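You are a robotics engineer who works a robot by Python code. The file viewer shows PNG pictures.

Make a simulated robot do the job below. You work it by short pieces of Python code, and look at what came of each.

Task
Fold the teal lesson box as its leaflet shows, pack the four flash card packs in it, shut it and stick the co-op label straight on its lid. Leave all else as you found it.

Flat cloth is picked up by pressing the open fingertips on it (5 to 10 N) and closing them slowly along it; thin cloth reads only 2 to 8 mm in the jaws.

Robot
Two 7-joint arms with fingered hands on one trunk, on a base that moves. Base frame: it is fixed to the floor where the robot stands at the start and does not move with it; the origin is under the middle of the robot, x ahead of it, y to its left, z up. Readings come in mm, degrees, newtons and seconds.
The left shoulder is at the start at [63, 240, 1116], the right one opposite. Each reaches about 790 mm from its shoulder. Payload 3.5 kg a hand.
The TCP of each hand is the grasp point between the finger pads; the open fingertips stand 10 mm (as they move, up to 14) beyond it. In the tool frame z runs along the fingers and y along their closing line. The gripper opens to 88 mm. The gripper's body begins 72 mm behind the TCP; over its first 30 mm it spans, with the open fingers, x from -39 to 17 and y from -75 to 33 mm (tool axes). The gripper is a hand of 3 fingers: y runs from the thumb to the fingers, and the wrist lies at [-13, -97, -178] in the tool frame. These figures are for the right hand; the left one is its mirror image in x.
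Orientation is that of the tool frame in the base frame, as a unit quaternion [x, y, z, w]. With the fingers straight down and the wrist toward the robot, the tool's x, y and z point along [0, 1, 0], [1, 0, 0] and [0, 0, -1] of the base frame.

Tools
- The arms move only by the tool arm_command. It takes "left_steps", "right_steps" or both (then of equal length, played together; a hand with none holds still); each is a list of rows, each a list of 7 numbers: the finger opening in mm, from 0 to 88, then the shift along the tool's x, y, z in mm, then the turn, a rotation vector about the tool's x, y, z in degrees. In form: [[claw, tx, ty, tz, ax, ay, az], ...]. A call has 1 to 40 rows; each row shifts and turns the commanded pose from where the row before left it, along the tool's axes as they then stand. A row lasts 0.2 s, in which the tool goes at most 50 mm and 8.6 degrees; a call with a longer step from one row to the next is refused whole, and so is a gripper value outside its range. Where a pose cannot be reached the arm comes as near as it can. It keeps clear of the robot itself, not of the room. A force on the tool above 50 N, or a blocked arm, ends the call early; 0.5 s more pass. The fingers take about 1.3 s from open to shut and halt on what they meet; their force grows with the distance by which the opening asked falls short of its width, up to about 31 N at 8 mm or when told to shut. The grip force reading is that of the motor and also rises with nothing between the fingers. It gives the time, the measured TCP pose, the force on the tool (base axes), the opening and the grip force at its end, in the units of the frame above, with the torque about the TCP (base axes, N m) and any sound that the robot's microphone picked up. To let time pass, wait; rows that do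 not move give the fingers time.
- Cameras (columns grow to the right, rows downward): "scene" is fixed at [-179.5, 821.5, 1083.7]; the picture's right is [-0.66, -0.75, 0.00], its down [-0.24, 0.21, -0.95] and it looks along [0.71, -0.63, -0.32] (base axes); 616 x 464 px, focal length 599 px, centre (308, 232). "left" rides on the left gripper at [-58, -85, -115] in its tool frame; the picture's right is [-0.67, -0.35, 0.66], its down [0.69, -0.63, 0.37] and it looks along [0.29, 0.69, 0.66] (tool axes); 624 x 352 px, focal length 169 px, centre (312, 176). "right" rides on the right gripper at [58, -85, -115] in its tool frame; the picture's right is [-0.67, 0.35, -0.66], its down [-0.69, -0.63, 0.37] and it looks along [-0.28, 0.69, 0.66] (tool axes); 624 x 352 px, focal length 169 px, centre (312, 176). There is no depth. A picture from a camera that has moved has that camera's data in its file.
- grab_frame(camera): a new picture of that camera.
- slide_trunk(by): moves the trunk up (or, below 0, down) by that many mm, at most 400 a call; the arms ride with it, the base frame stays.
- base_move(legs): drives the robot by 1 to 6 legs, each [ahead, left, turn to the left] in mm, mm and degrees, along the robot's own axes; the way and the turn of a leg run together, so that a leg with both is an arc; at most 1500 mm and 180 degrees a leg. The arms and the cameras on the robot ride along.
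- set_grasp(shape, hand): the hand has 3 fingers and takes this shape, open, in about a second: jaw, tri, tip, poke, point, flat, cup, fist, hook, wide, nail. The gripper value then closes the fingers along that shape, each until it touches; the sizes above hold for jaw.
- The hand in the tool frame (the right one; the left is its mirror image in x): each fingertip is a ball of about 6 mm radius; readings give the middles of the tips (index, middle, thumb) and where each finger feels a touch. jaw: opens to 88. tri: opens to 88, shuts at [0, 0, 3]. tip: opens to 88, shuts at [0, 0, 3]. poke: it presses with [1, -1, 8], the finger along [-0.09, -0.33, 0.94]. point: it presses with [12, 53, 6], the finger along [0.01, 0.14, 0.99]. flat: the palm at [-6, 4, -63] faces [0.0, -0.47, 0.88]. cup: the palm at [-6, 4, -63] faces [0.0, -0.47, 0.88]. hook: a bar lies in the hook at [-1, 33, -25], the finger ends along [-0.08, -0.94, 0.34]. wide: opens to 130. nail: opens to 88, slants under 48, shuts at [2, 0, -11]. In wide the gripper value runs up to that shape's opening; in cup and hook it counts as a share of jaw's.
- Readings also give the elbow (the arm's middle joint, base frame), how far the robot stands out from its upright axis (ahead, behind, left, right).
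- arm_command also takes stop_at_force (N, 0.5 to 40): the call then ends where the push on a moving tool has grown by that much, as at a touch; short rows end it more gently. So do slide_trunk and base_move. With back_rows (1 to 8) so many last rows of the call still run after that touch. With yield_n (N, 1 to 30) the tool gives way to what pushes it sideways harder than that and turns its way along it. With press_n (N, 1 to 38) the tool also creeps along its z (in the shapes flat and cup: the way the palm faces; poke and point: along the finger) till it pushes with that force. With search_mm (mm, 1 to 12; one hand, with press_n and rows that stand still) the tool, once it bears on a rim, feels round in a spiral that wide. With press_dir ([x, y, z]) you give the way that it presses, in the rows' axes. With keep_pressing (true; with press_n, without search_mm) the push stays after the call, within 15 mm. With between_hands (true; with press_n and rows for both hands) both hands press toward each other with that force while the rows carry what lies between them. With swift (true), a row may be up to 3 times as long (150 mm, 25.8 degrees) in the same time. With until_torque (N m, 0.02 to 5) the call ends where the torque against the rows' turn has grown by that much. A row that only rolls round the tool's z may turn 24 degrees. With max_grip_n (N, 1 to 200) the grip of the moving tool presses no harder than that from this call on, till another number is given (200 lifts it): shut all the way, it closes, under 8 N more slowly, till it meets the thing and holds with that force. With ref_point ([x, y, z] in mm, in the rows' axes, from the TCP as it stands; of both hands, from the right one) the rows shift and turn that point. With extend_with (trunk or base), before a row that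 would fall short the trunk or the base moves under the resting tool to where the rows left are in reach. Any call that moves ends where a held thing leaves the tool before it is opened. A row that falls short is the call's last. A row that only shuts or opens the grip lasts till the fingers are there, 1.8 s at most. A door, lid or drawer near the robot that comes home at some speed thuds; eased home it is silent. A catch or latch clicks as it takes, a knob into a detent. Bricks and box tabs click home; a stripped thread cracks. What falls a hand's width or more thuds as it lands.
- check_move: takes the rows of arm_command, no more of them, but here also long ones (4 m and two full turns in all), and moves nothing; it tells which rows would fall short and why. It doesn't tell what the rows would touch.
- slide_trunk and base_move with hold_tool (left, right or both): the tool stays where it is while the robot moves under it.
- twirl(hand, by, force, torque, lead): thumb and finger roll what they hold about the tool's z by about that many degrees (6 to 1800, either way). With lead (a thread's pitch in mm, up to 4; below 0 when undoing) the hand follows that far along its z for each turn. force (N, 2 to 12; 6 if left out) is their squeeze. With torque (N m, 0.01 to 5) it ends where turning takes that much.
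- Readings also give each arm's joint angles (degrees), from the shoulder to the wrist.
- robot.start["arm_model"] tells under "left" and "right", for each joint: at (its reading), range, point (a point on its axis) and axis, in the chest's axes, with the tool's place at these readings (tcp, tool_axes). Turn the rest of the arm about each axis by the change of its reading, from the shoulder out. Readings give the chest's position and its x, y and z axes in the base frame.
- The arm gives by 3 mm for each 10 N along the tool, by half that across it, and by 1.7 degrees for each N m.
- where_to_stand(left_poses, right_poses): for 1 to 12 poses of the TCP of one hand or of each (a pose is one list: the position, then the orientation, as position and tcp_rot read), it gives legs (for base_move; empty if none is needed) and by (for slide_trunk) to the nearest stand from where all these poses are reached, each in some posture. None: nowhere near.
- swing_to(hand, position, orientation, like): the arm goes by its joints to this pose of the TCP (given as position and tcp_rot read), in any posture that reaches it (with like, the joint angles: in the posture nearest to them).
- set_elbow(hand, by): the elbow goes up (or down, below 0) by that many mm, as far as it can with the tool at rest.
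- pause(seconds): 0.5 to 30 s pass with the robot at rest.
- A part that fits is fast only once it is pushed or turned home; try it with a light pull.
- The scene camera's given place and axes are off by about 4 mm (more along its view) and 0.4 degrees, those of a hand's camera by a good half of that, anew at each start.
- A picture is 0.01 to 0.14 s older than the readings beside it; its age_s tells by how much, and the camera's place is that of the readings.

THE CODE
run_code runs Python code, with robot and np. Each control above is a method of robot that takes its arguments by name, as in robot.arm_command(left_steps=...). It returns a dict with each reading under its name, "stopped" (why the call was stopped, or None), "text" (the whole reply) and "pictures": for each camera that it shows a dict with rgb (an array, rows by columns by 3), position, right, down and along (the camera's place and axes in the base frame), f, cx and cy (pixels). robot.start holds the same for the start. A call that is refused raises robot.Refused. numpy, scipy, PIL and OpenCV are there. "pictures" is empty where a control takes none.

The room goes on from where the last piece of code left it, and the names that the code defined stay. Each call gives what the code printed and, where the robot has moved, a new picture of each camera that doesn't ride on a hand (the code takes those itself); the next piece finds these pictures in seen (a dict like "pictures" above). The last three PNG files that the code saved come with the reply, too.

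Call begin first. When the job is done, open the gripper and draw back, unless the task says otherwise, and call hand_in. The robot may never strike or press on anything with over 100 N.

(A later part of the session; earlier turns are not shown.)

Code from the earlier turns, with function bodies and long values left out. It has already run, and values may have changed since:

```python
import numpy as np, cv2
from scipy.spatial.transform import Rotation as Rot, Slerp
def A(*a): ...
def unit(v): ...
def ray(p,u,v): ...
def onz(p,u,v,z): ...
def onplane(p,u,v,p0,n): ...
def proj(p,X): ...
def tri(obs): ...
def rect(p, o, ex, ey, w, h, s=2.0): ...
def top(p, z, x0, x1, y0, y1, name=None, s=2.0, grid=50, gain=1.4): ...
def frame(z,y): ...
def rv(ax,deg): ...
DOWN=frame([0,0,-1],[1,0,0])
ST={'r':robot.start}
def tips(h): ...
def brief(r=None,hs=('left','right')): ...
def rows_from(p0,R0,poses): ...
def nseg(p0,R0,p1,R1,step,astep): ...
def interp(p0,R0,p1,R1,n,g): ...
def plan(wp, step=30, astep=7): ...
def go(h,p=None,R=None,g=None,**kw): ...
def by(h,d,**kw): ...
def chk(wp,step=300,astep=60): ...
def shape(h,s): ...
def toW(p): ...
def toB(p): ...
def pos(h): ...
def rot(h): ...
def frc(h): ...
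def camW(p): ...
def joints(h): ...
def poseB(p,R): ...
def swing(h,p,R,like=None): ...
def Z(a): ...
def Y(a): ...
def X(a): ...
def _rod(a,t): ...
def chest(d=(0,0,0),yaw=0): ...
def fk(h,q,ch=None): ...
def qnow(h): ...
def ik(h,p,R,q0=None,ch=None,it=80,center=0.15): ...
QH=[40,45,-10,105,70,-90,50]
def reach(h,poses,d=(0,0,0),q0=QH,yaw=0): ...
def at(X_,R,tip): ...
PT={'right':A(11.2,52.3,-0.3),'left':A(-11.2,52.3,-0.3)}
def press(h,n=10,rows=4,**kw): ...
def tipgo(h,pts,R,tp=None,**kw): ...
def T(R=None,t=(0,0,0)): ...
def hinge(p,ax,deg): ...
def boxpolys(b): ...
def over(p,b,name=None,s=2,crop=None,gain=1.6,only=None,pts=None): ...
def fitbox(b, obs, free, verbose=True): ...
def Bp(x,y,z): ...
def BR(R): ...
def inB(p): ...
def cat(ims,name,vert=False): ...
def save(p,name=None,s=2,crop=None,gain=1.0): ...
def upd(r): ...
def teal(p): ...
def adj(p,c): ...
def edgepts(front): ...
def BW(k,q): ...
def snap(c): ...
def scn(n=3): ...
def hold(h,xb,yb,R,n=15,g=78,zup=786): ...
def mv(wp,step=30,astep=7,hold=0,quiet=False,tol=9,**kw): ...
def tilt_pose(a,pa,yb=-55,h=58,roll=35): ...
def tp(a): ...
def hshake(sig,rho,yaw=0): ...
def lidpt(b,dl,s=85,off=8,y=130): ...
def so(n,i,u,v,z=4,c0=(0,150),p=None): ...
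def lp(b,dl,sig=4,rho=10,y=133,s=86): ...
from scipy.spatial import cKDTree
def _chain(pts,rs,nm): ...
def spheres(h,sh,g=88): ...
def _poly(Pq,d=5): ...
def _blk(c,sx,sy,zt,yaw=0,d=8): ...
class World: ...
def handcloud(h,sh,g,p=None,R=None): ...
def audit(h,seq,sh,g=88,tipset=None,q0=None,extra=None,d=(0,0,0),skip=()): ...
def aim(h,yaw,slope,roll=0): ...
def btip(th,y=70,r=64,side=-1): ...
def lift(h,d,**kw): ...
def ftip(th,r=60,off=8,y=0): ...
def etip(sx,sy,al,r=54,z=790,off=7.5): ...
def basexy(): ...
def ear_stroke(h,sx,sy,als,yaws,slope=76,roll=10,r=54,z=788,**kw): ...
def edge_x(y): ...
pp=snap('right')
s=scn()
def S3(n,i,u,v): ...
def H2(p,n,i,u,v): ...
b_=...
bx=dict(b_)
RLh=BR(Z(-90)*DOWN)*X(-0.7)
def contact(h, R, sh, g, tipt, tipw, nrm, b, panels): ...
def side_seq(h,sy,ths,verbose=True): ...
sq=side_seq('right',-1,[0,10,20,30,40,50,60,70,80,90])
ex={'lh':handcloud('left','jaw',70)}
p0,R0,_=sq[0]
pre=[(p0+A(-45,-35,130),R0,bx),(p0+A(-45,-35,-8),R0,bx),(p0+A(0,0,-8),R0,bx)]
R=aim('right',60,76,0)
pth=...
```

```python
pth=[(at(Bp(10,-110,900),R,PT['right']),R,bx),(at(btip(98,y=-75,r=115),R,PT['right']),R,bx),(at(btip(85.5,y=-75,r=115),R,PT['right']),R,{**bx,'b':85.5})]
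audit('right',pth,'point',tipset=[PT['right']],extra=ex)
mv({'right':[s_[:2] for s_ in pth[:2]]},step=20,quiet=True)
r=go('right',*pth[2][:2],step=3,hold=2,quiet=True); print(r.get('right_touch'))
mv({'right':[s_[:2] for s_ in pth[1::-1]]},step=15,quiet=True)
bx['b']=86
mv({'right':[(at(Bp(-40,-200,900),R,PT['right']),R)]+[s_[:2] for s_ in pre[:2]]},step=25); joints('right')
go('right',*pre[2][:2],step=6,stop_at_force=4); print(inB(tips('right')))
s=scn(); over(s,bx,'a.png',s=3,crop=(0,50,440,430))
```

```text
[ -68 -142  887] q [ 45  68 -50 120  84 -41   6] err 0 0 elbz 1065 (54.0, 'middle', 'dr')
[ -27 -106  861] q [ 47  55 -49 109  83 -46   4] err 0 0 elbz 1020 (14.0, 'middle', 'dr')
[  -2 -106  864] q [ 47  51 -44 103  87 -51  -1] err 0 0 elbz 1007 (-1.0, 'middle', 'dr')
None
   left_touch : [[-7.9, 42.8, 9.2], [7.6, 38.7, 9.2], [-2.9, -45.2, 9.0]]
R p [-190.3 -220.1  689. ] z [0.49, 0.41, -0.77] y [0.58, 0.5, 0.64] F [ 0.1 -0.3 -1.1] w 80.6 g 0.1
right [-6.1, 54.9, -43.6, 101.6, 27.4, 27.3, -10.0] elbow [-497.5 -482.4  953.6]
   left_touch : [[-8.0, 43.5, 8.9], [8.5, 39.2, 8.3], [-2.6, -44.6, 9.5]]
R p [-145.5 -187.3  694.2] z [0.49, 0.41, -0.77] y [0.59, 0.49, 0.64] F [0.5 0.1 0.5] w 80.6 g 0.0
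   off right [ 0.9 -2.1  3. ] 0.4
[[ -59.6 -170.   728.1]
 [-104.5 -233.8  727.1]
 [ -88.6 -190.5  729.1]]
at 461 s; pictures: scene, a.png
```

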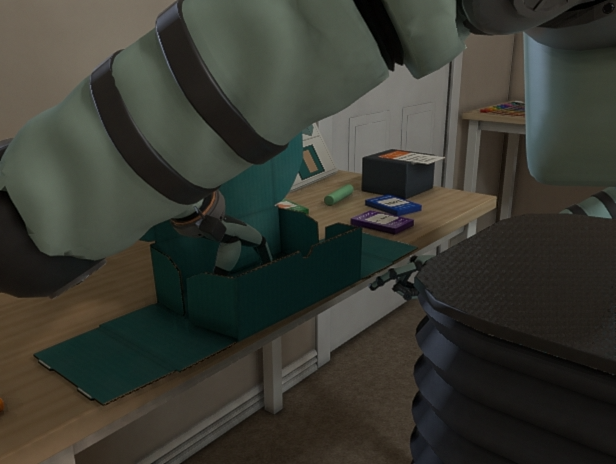

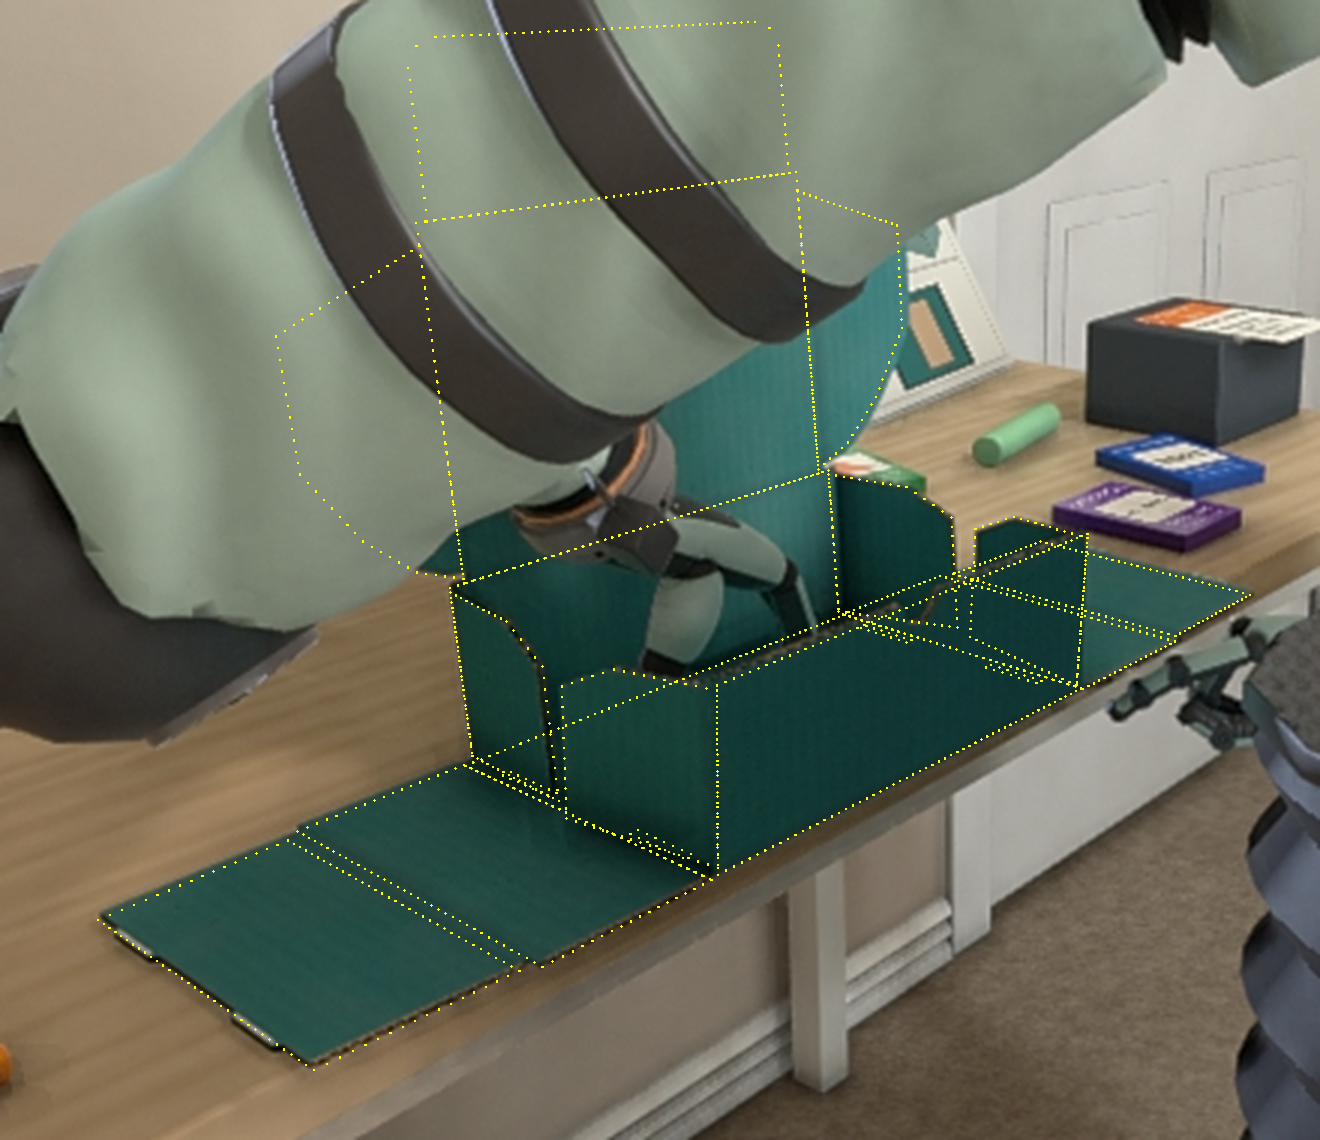

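```python
bx['b']=85
for part in (sq[:3],sq[3:6],sq[6:8]):
    r=mv({'right':[s_[:2] for s_ in part]},step=5,astep=3,hold=2,quiet=True); print(part[-1][2]['sr'],r['right_mean force'],r.get('right_touch'),frc('left'))
b_={**bx,'sr':70}
s=scn(); over(s,b_,'a.png',s=4,crop=(180,120,440,330))
pl=snap('left'); over(pl,b_,'b.png',s=4,crop=(160,0,400,220))
pp=snap('right'); over(pp,b_,'c.png')
```

```text
20 [-1.31, -0.41, -1.76] [[11.5, 52.6, -35.6], None, None] [ 0.   0.1 14.7]
50 [-0.64, -1.39, -1.62] [[15.8, 57.0, -2.2], None, None] [ 0.5  0.3 14.7]
70 [-0.17, -1.43, -1.21] [[15.0, 57.1, 3.5], None, None] [ 1.2  0.  14.6]
at 468 s; pictures: scene, a.png, b.png, c.png
```

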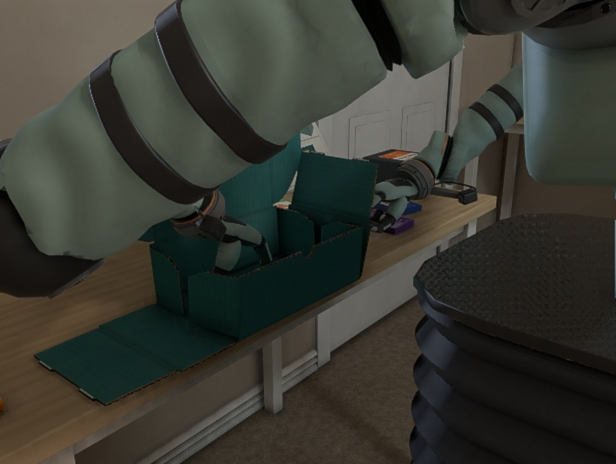

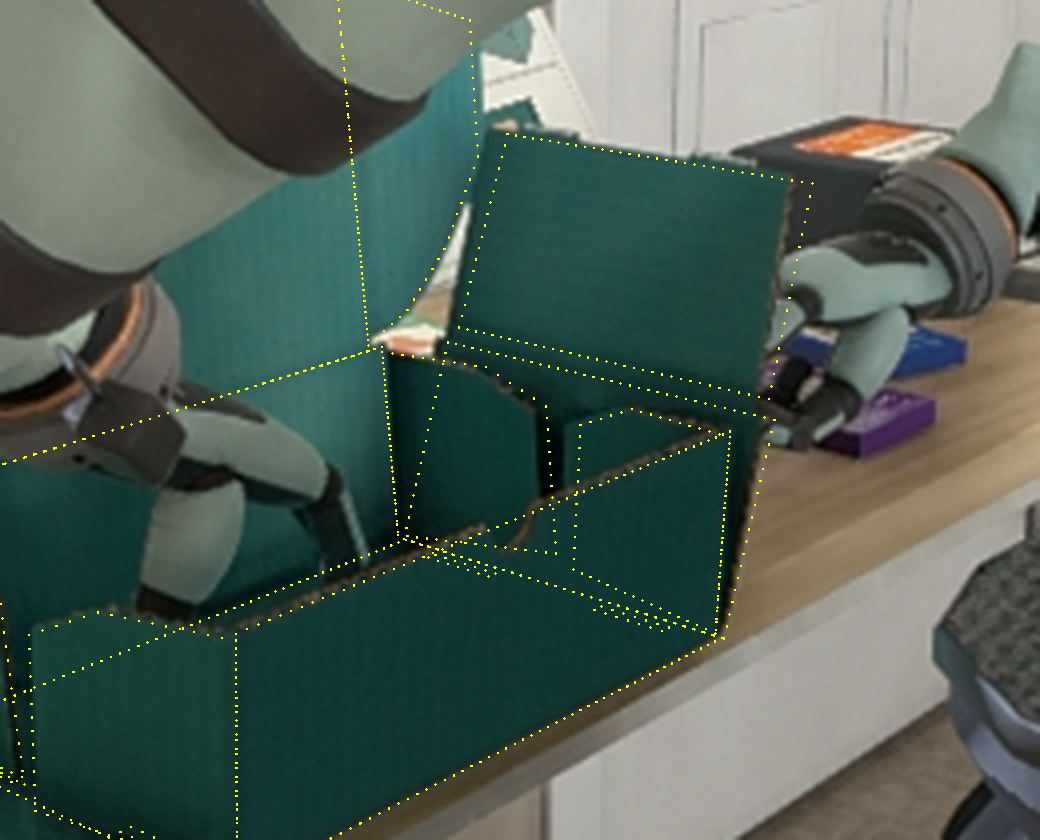

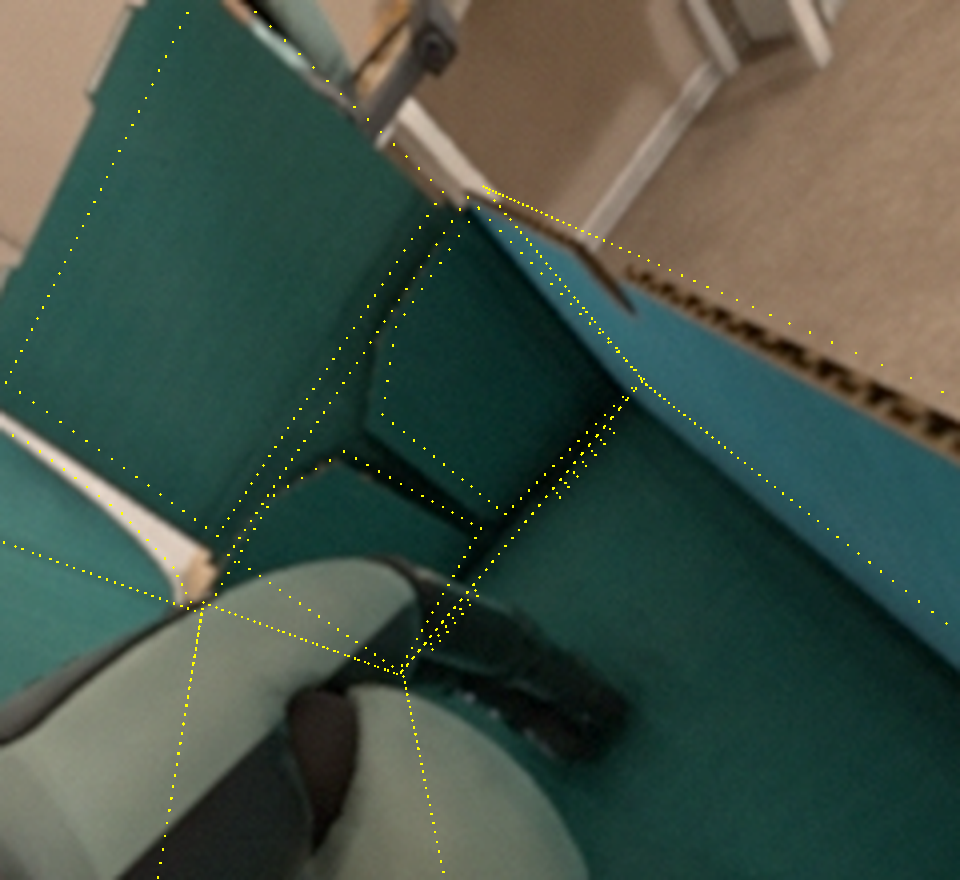

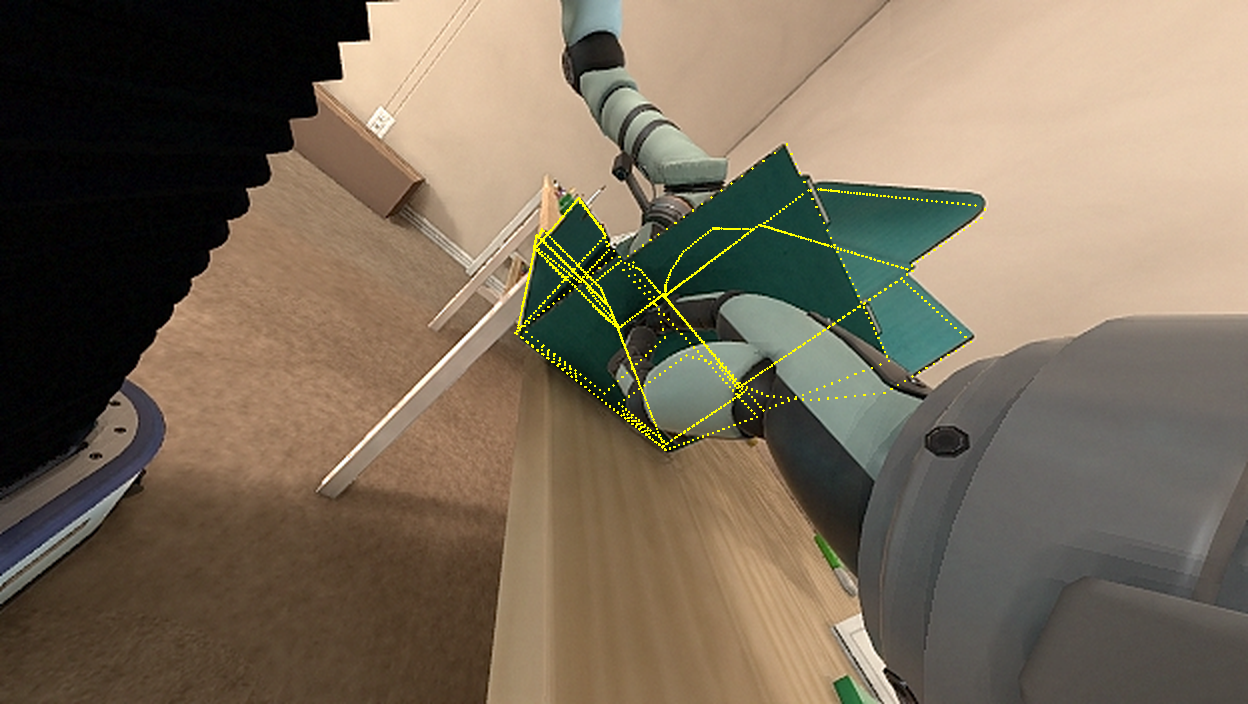

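```python
for th in (80,88,92,96):
    p_,R_,_=side_seq('right',-1,[th],False)[0]
    r=go('right',p_,R_,step=3,astep=3,hold=3,quiet=True); print(th,r['right_mean force'],r.get('right_touch'),frc('left'),inB(tips('right')[0]))
    if abs(r['right_mean force'][1])>4: break
b_={**bx,'sr':92,'efr':90,'ebr':90}
s=scn(); over(s,b_,'a.png',s=4,crop=(180,120,440,330))
pl=snap('left'); save(pl,'b.png',s=4,crop=(160,0,400,220),gain=1.8)
pp=snap('right'); over(pp,b_,'c.png')
```

```text
80 [-0.19, -1.82, -0.86] [[14.6, 58.4, 3.0], None, None] [ 1.  -0.2 14.8] [ -28.6 -134.4  819.9]
88 [-0.92, -2.4, -0.14] [[13.0, 56.6, 4.6], None, None] [ 1.3  0.7 15.2] [ -20.8 -126.1  818.8]
92 [0.45, -3.88, -1.62] [[9.2, 54.5, 4.8], None, None] [ 0.6  1.1 13.3] [ -20.9 -125.5  820.5]
96 [0.49, -10.63, 0.4] [[9.5, 53.9, 4.8], None, None] [ 0.6  6.4 15.4] [ -20.7 -122.8  821.6]
at 474 s; pictures: scene, a.png, b.png, c.png
```

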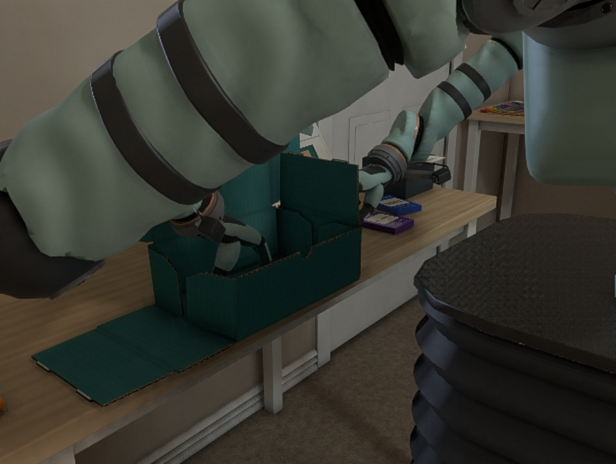

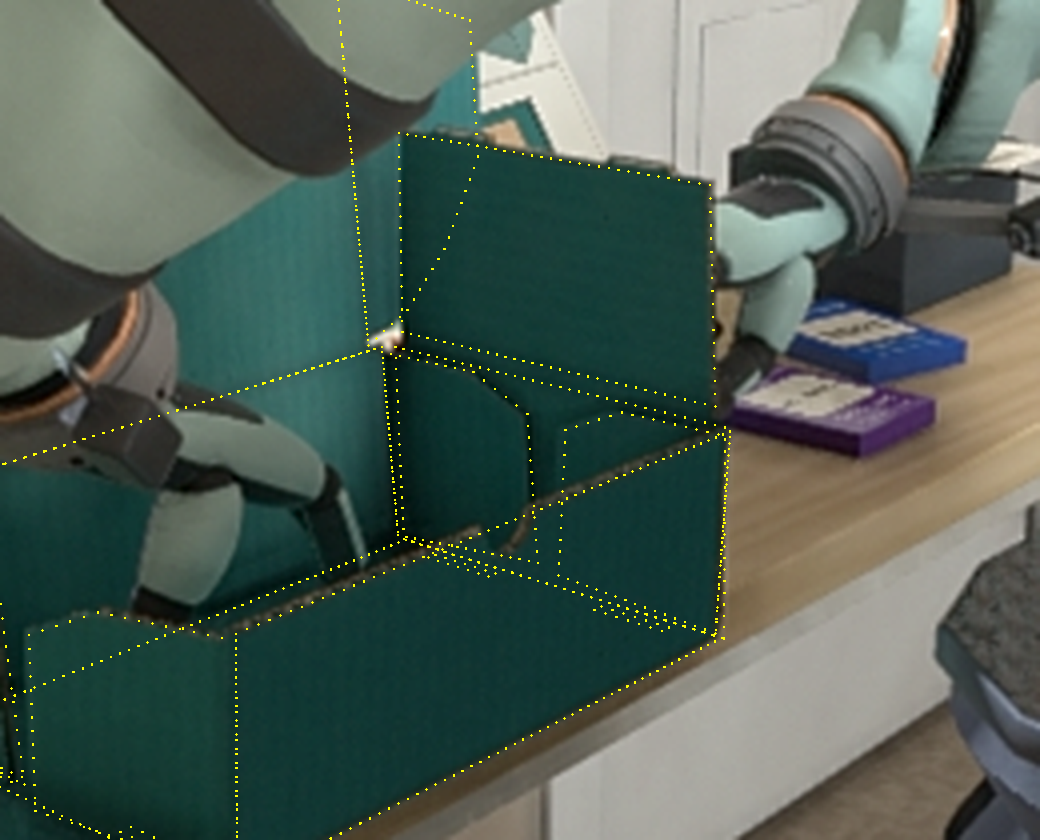

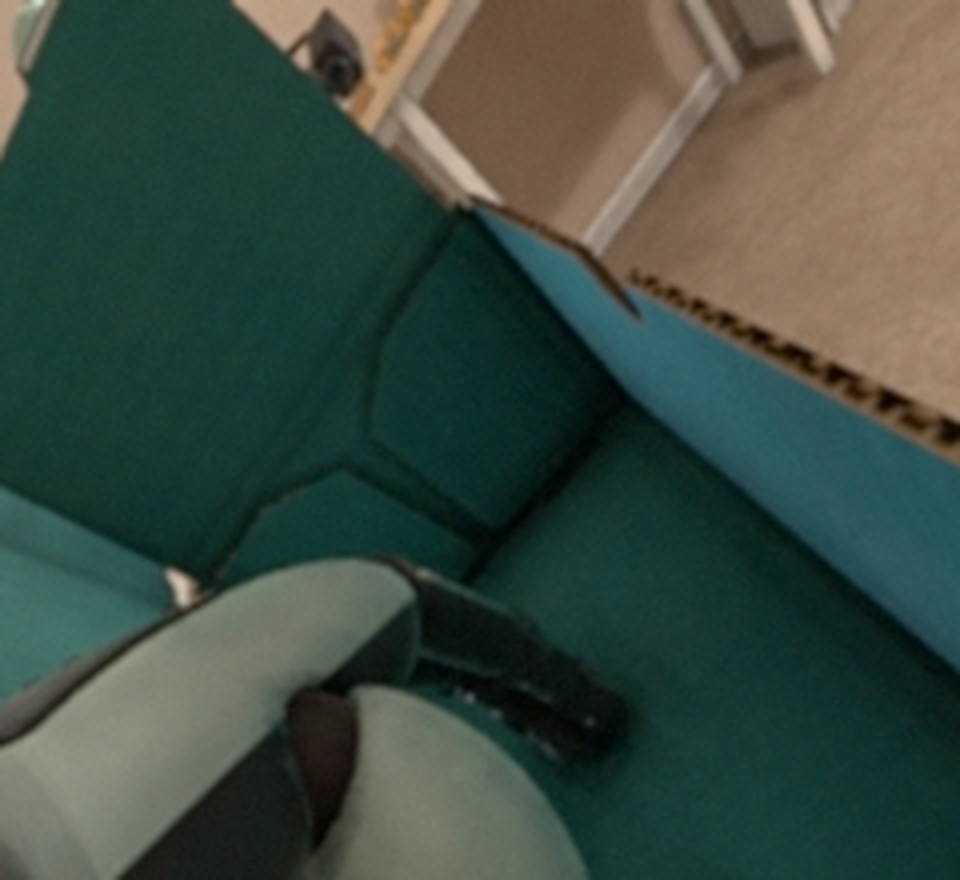

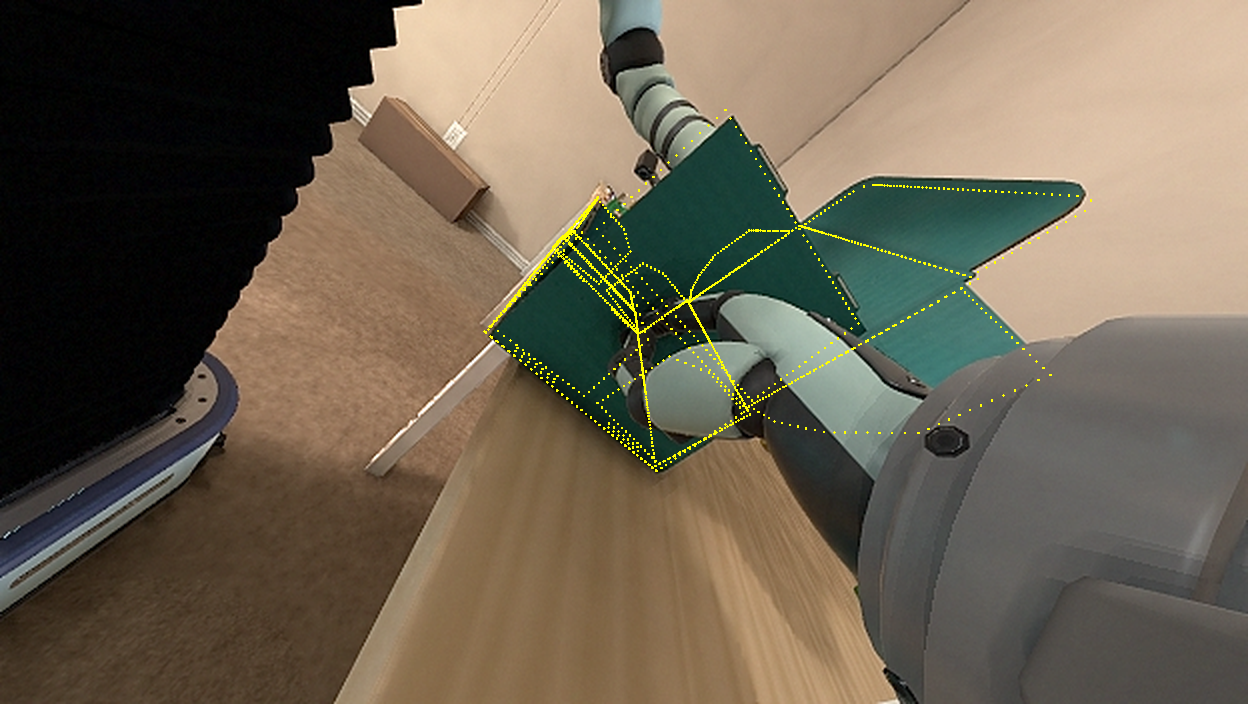

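```python
R=rot('right')
def stip(sy,th,r=60,xb=-20,off=7.5):
    t=np.radians(th); return Bp(xb,sy*(116.5+r*np.cos(t)+off*np.sin(t)),761.5+r*np.sin(t)-off*np.cos(t))
r=tipgo('right',[stip(-1,85),stip(-1,72),stip(-1,60),stip(-1,55,off=20)],R,step=5,quiet=True,tol=14)
tipgo('right',[Bp(-30,-230,850),Bp(-30,-240,960)],aim('right',80,85,0),quiet=True); joints('right')
b_={**bx,'sr':60}
s=scn(); over(s,b_,'a.png',s=3,crop=(0,150,440,430))
pp=snap('right'); over(pp,b_,'c.png')
```

```text
right [115.4, 91.9, -126.6, 112.6, -40.3, 46.4, 86.6] elbow [-329.2 -503.4 1260.6]
at 479 s; pictures: scene, a.png, c.png
```

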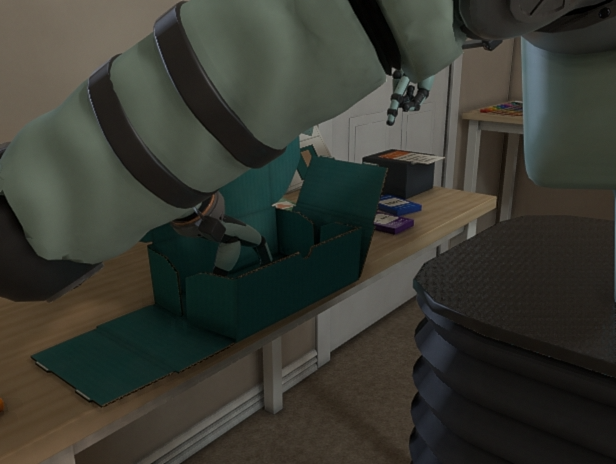

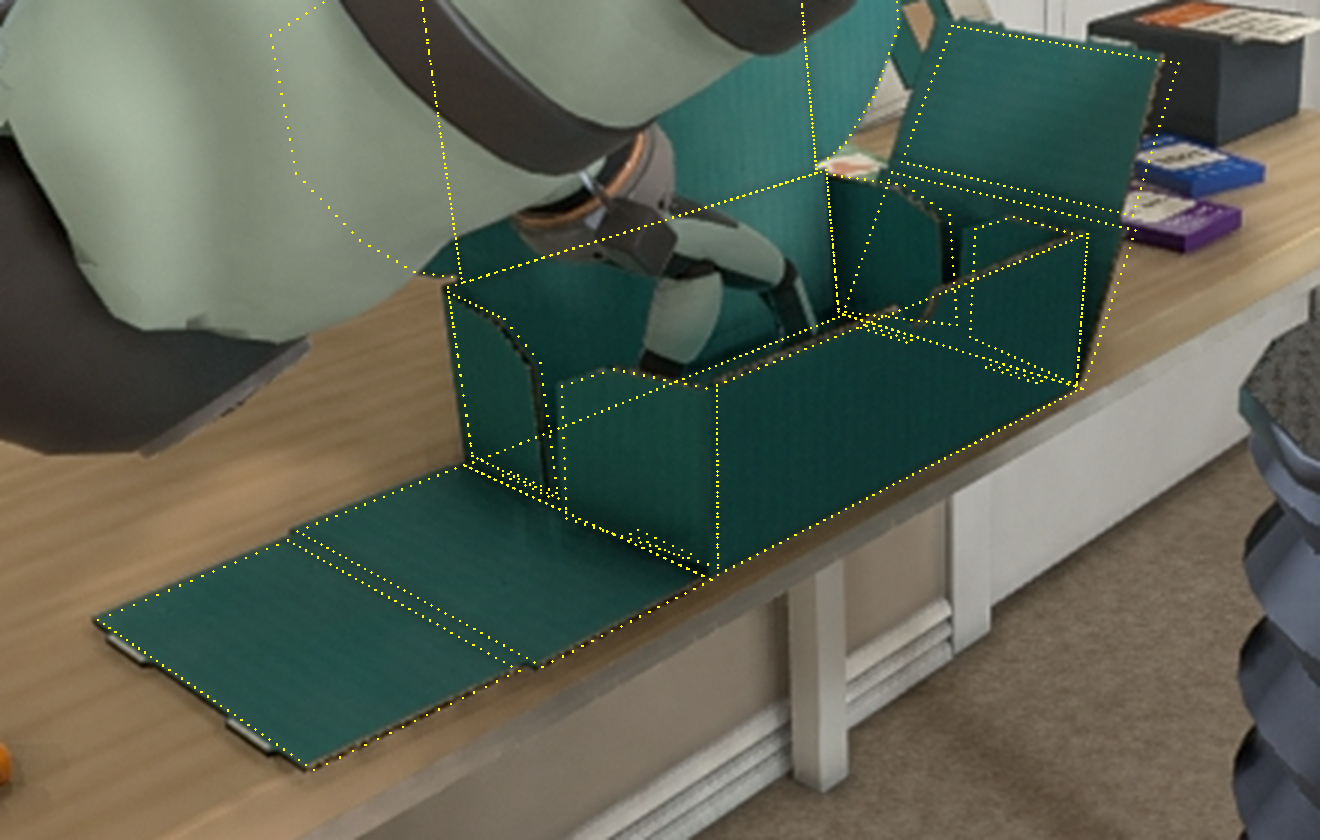

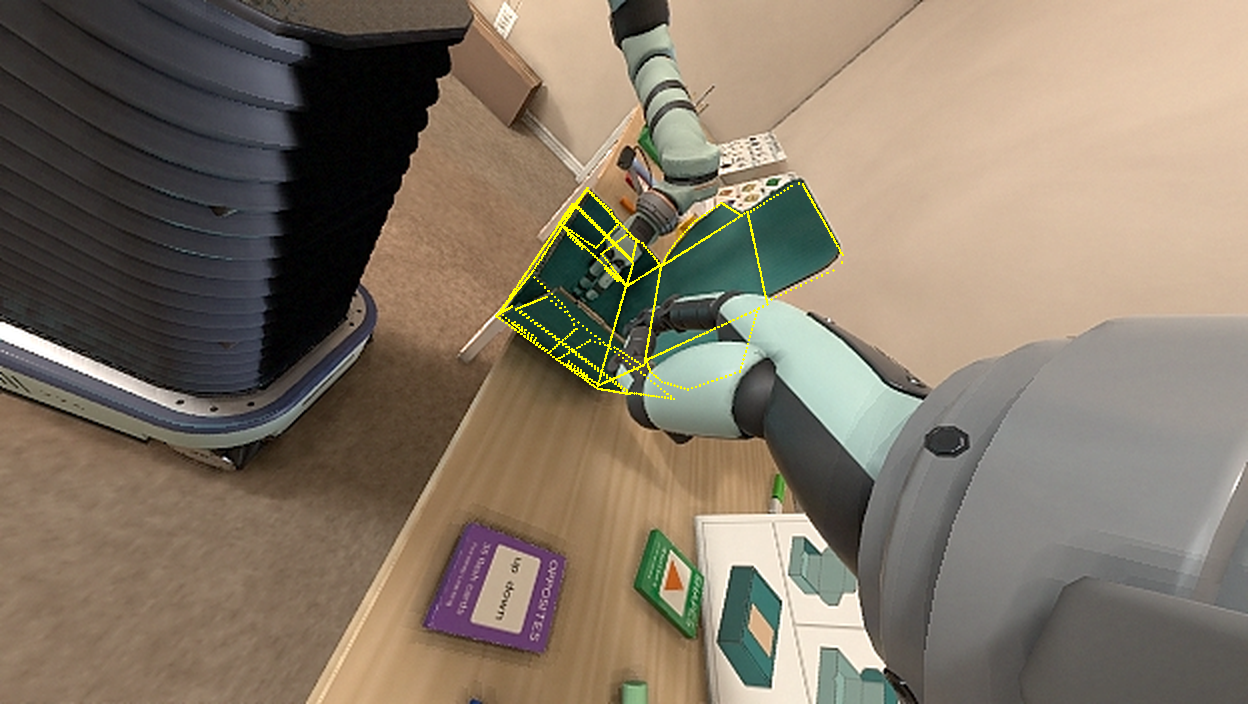

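```python
bx.update(sr=63,y=20.3,efr=86,ebr=86)
def swing_check(h,p,R,sh,g=88,q0=QH,extra=None):
    q1,e,a,_=ik(h,p,R,q0); qa=qnow(h); w=World(bx,extra=extra); out=[]
    for t in np.linspace(0,1,15):
        q=qa+(q1-qa)*t; x,Q,_,_=fk(h,q); out.append(w.clear(h,x,Rot.from_matrix(Q),sh,g,q=q))
    print('to',np.round(q1),'err',round(e),'min',min(out)); return [float(v) for v in q1]
by('right',[-10,-70,30],quiet=True)
RH=BR(Z(80)*DOWN)*X(-0.7)
q=swing_check('right',A(-60,-300,1010),RH,'point',extra={'lh':handcloud('left','jaw',70)})
swing('right',A(-60,-300,1010),RH,like=q)
shape('right','jaw')
audit('right',[(Bp(-3,-20,960),RH,bx),(Bp(-3,-20,772),RH,bx),(Bp(-3,-30,772),RH,bx),(Bp(-3,-40,772),RH,bx)],'jaw',70,skip=('base',),tipset=[A(0,41,3),A(0,-41,3),A(-9,41,3)])
```

```text
to [ 46.  77. -22. 102. 143. -95. -19.] err 0 min (113.0, 'index', 'dr')
   left_touch : [None, [8.6, 38.7, 8.7], [-3.3, -45.3, 9.7]]
R p [ -59.5 -300.5 1009.7] z [0.0, 0.01, -1.0] y [0.17, 0.99, 0.01] F [ 0.3 -1.2  0.6] w 0.1 g 0.0
right [46.4, 78.7, -23.4, 102.3, 143.2, -93.8, -20.7] elbow [-320.8 -517.6 1123. ]
[-66   0 960] q [ 74  43 -56 106 104 -75  15] err 0 0 elbz 1087 (66.0, 'flange', 'tuck')
[-66   0 772] q [ 52  31 -57  92  84 -64  -5] err 0 0 elbz 965 (-1.0, 'forearm', 'ir')
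[-66 -10 772] q [ 51  32 -56  93  84 -65  -6] err 0 0 elbz 963 (-3.0, 'forearm', 'ir')
[-66 -20 772] q [ 50  33 -55  94  85 -65  -7] err 0 0 elbz 963 (-2.0, 'forearm', 'ir')
at 485 s; pictures: scene
```

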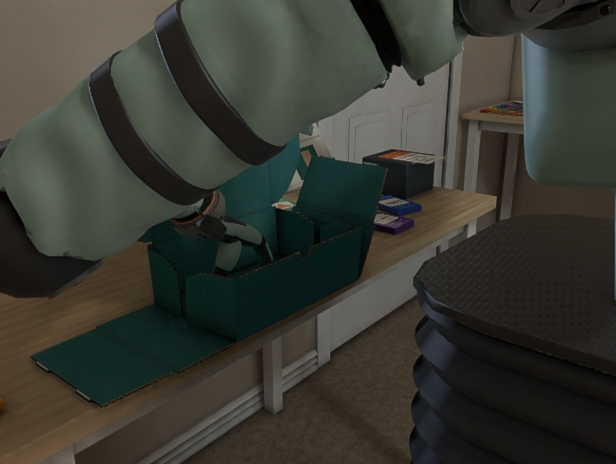

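```python
lift('left',110); go('left',Bp(-20,260,920),quiet=True)
shape('left','point')
go('right',Bp(-3,-40,970),RH,g=70,quiet=True)
upd(robot.set_elbow(hand='right',by=110)); joints('right')
go('right',Bp(-3,-40,830),quiet=True); joints('right')
e=toW(ST['r']['right_elbow'])[2]
if e<1060: upd(robot.set_elbow(hand='right',by=1080-e))
hold('right',-3,-40,RH,n=14,g=70); joints('right')
print(World(bx,skip=('base',)).clear('right',pos('right'),rot('right'),'jaw',70,q=qnow('right'),tipset=[A(0,41,3),A(0,-41,3),A(-9,41,3)]))
sq=side_seq('left',1,[0,10,20,30,40,50,60,70,80,88]); print()
ex={'rh':handcloud('right','jaw',70)}
p0,R0,_=sq[0]
pre=[(p0+A(-45,35,130),R0,bx),(p0+A(-45,35,-8),R0,bx),(p0+A(0,0,-8),R0,bx)]
audit('left',pre+sq,'point',extra=ex,skip=('sl','il'))
s=scn(); over(s,bx,'a.png',s=3,crop=(0,50,440,430))
```

```text
STOPPED: stopped in row 3 (left hand): the held thing left the tool; the commanded pose is now the measured one
L p [-66.   57.5 789.3] z [-0.01, -0.0, -1.0] y [0.01, -1.0, 0.0] F [-0.   1.3  0. ] w 70.0 g 0.1
   off left [  0.4   1.2 -92.1] 0.4
right [91.7, 54.2, -77.8, 110.4, 110.8, -53.1, 7.1] elbow [-176.9 -388.4 1181.1]
right [76.8, 46.3, -83.6, 102.6, 92.7, -42.0, 1.2] elbow [-175.3 -376.3 1096.5]
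STOPPED: stopped in row 7 (right hand): the force on the tool changed by as much as was asked; the commanded pose now lies on the row's line, as far along as the tool got
   right_touch : [None, [-5.7, 41.8, 9.6], [0.5, -42.0, 9.3]]
R p [-64.3 -20.4 772.4] z [0.0, 0.01, -1.0] y [0.17, 0.99, 0.01] F [-0.5 -0.3  1.3] w 71.2 g 0.1
   off right [ 1.6 -0.7 12.4] 0.1
   right_touch : [None, [-7.0, 42.6, 8.5], [2.7, -48.1, 8.0]]
R p [-63.6 -21.1 772. ] z [0.01, 0.01, -1.0] y [0.17, 0.99, 0.01] F [ 1.5 -0.  15.8] w 68.2 g 0.0
[[  1.2   0.4 769.4]
 [ 15.6  -2.6 769.2]
 [ -8.1 -84.2 769. ]]
right [70.6, 41.7, -84.4, 94.9, 89.8, -38.0, -5.7] elbow [-184.4 -361.3 1059.6]
(14.0, 'wrist', 'ir')
0 index 28.0 | 10 index 26.5 | 20 index 21.0 | 30 index 16.5 | 40 index 11.0 | 50 index 7.5 | 60 index 7.5 | 70 index 7.5 | 80 index 7.5 | 88 index 7.5 | 
[-194  258  830] q [-27  24  13 126 112 -53 -58] err 0 0 elbz 912 (93.0, 'index', 'f')
[-194  258  692] q [-19   9  16  97 119 -68 -82] err 0 0 elbz 868 (44.0, 'index', 'table')
[-149  223  692] q [-13  10   8  96 113 -58 -81] err 0 0 elbz 859 (0.0, 'index', 'table')
[-149  223  700] q [-14  11   8  98 113 -57 -80] err 0 0 elbz 861 (0.0, 'index', 'table')
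[-145  229  711] q [-12  14   9  98 114 -63 -75] err 0 0 elbz 862 (-1.0, 'index', 'table')
[-142  232  727] q [-10  17   9  98 116 -68 -70] err 0 0 elbz 864 (-2.0, 'index', 'table')
[-138  232  742] q [ -7  20   9  99 118 -73 -66] err 0 0 elbz 866 (4.0, 'middle', 'table')
[-134  227  756] q [ -5  23   8  99 120 -76 -63] err 0 0 elbz 870 (10.0, 'middle', 'table')
[-122  221  769] q [  0  27   5  98 122 -80 -59] err 0 0 elbz 875 (18.0, 'middle', 'table')
[-110  217  778] q [  5  31   2  96 123 -84 -56] err 0 0 elbz 884 (25.0, 'index', 'efl')
[-98 210 786] q [ 11  34  -2  93 126 -88 -54] err 0 0 elbz 895 (16.0, 'index', 'efl')
[-88 202 793] q [ 15  36  -6  92 125 -88 -51] err 0 0 elbz 904 (5.0, 'index', 'efl')
[-81 194 798] q [ 19  38  -9  91 125 -89 -50] err 0 0 elbz 912 (-3.0, 'index', 'efl')
at 501 s; pictures: scene, a.png
```

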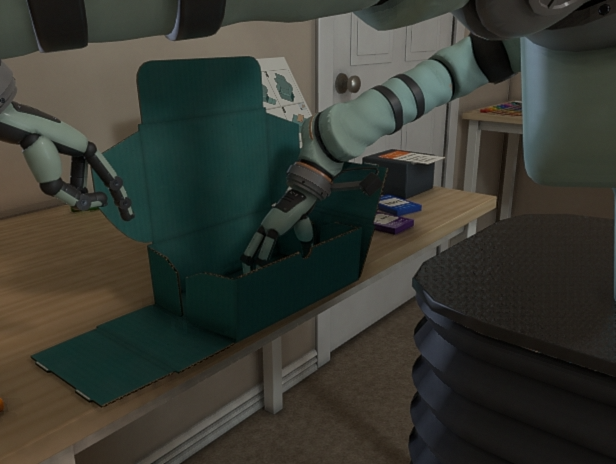

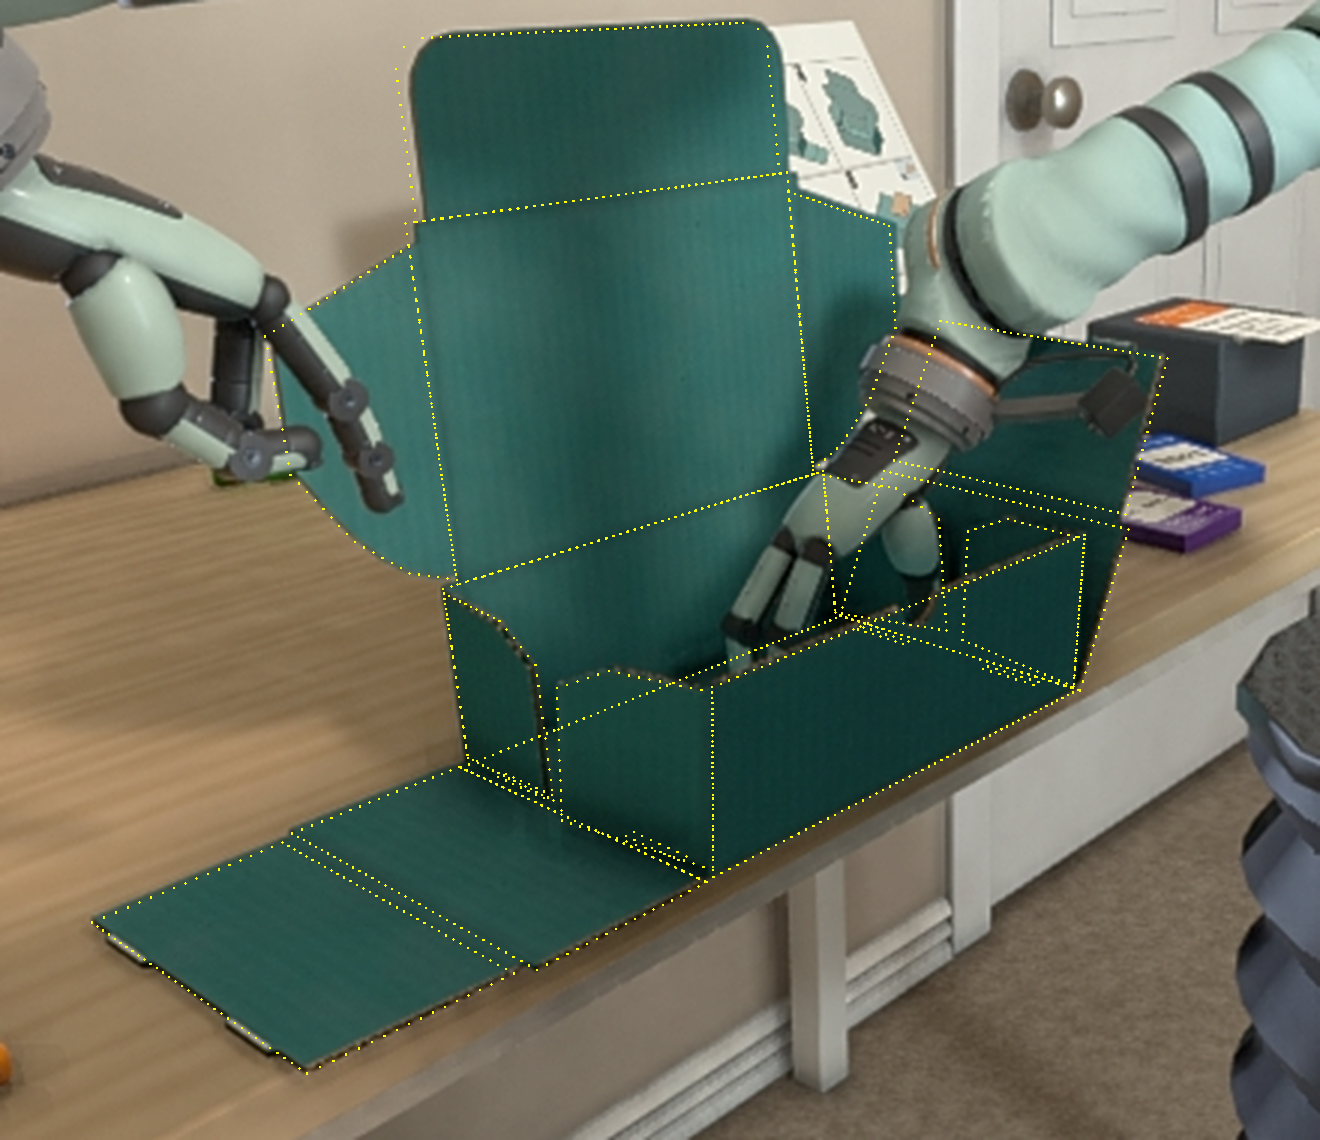

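```python
def side_seq(h,sy,ths,verbose=True):
    out=[]; n='l' if sy>0 else 'r'
    for th in ths:
        yaw=-sy*np.interp(th,[0,45,70,92],[40,62,78,85]); sl=np.interp(th,[0,45,92],[50,52,65]); R=aim(h,yaw,sl,0)
        xb=np.interp(th,[0,25,45,70,92],[-66,-65,-58,-35,-20]); r=np.interp(th,[0,45,92],[54,56,60]); t=np.radians(th)
        b={**bx,'s'+n:th}; nrm=Z(bx['yaw']).apply([0,sy*np.sin(t),-np.cos(t)])
        p,part,o=contact(h,R,'point',0,PT[h],Bp(xb,sy*(116.5+r*np.cos(t)),761.5+r*np.sin(t)),nrm,b,['s'+n,'i'+n])
        out.append((p,R,b))
    return out
sq=side_seq('left',1,[0,10,20,30,40,50,60,70,80,88])
p0,R0,_=sq[0]
pre=[(p0+A(-45,35,150),R0,bx),(p0+A(-45,35,-8),R0,bx),(p0+A(0,0,-8),R0,bx)]
mv({'left':[s_[:2] for s_ in pre[:2]]},step=25); joints('left')
r=go('left',*pre[2][:2],step=5,stop_at_force=3); print(inB(tips('left')))
if not r['stopped']:
  for part in (sq[:3],sq[3:6],sq[6:8]):
    r=mv({'left':[s_[:2] for s_ in part]},step=5,astep=3,hold=2,quiet=True); print(part[-1][2]['sl'],r['left_mean force'],r.get('left_touch'),frc('right'))
    if not r.get('left_touch'): break
b_={**bx,'sl':70}
pp=snap('right'); save(pp,'b.png',s=4,crop=(220,0,460,220),gain=1.8)
pl=snap('left'); over(pl,b_,'c.png')
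```

```text
right_touch : [None, [-7.2, 41.6, 10.9], [3.3, -46.4, 8.9]]
L p [-198.3  258.8  697.7] z [0.5, -0.41, -0.76] y [0.58, -0.49, 0.65] F [-0.4  0.3  0.2] w 0.0 g 0.1
left [-22.0, 30.0, -3.9, 98.6, 139.4, -44.1, -101.0] elbow [-589.9  379.5  907.6]
   right_touch : [None, [-6.8, 42.3, 9.3], [3.1, -46.9, 8.2]]
L p [-153.1  223.9  696.4] z [0.49, -0.41, -0.77] y [0.59, -0.49, 0.64] F [0.7 0.8 0.5] w 0.0 g 0.1
[[ -65.6  168.3  731.4]
 [-111.1  233.   729.1]
 [ -94.6  188.9  728.4]]
20 [-1.04, -0.43, -1.56] [[-9.2, 56.3, -20.3], None, None] [ 1.1 -0.7 15.2]
50 [-0.71, 0.95, -1.48] [[-13.8, 56.9, -15.1], None, None] [-0.1 -1.  12.1]
70 [-0.84, 1.51, -0.66] [[-15.8, 58.0, -0.5], None, None] [ 3.4 -0.3 14.3]
at 517 s; pictures: scene, b.png, c.png
```

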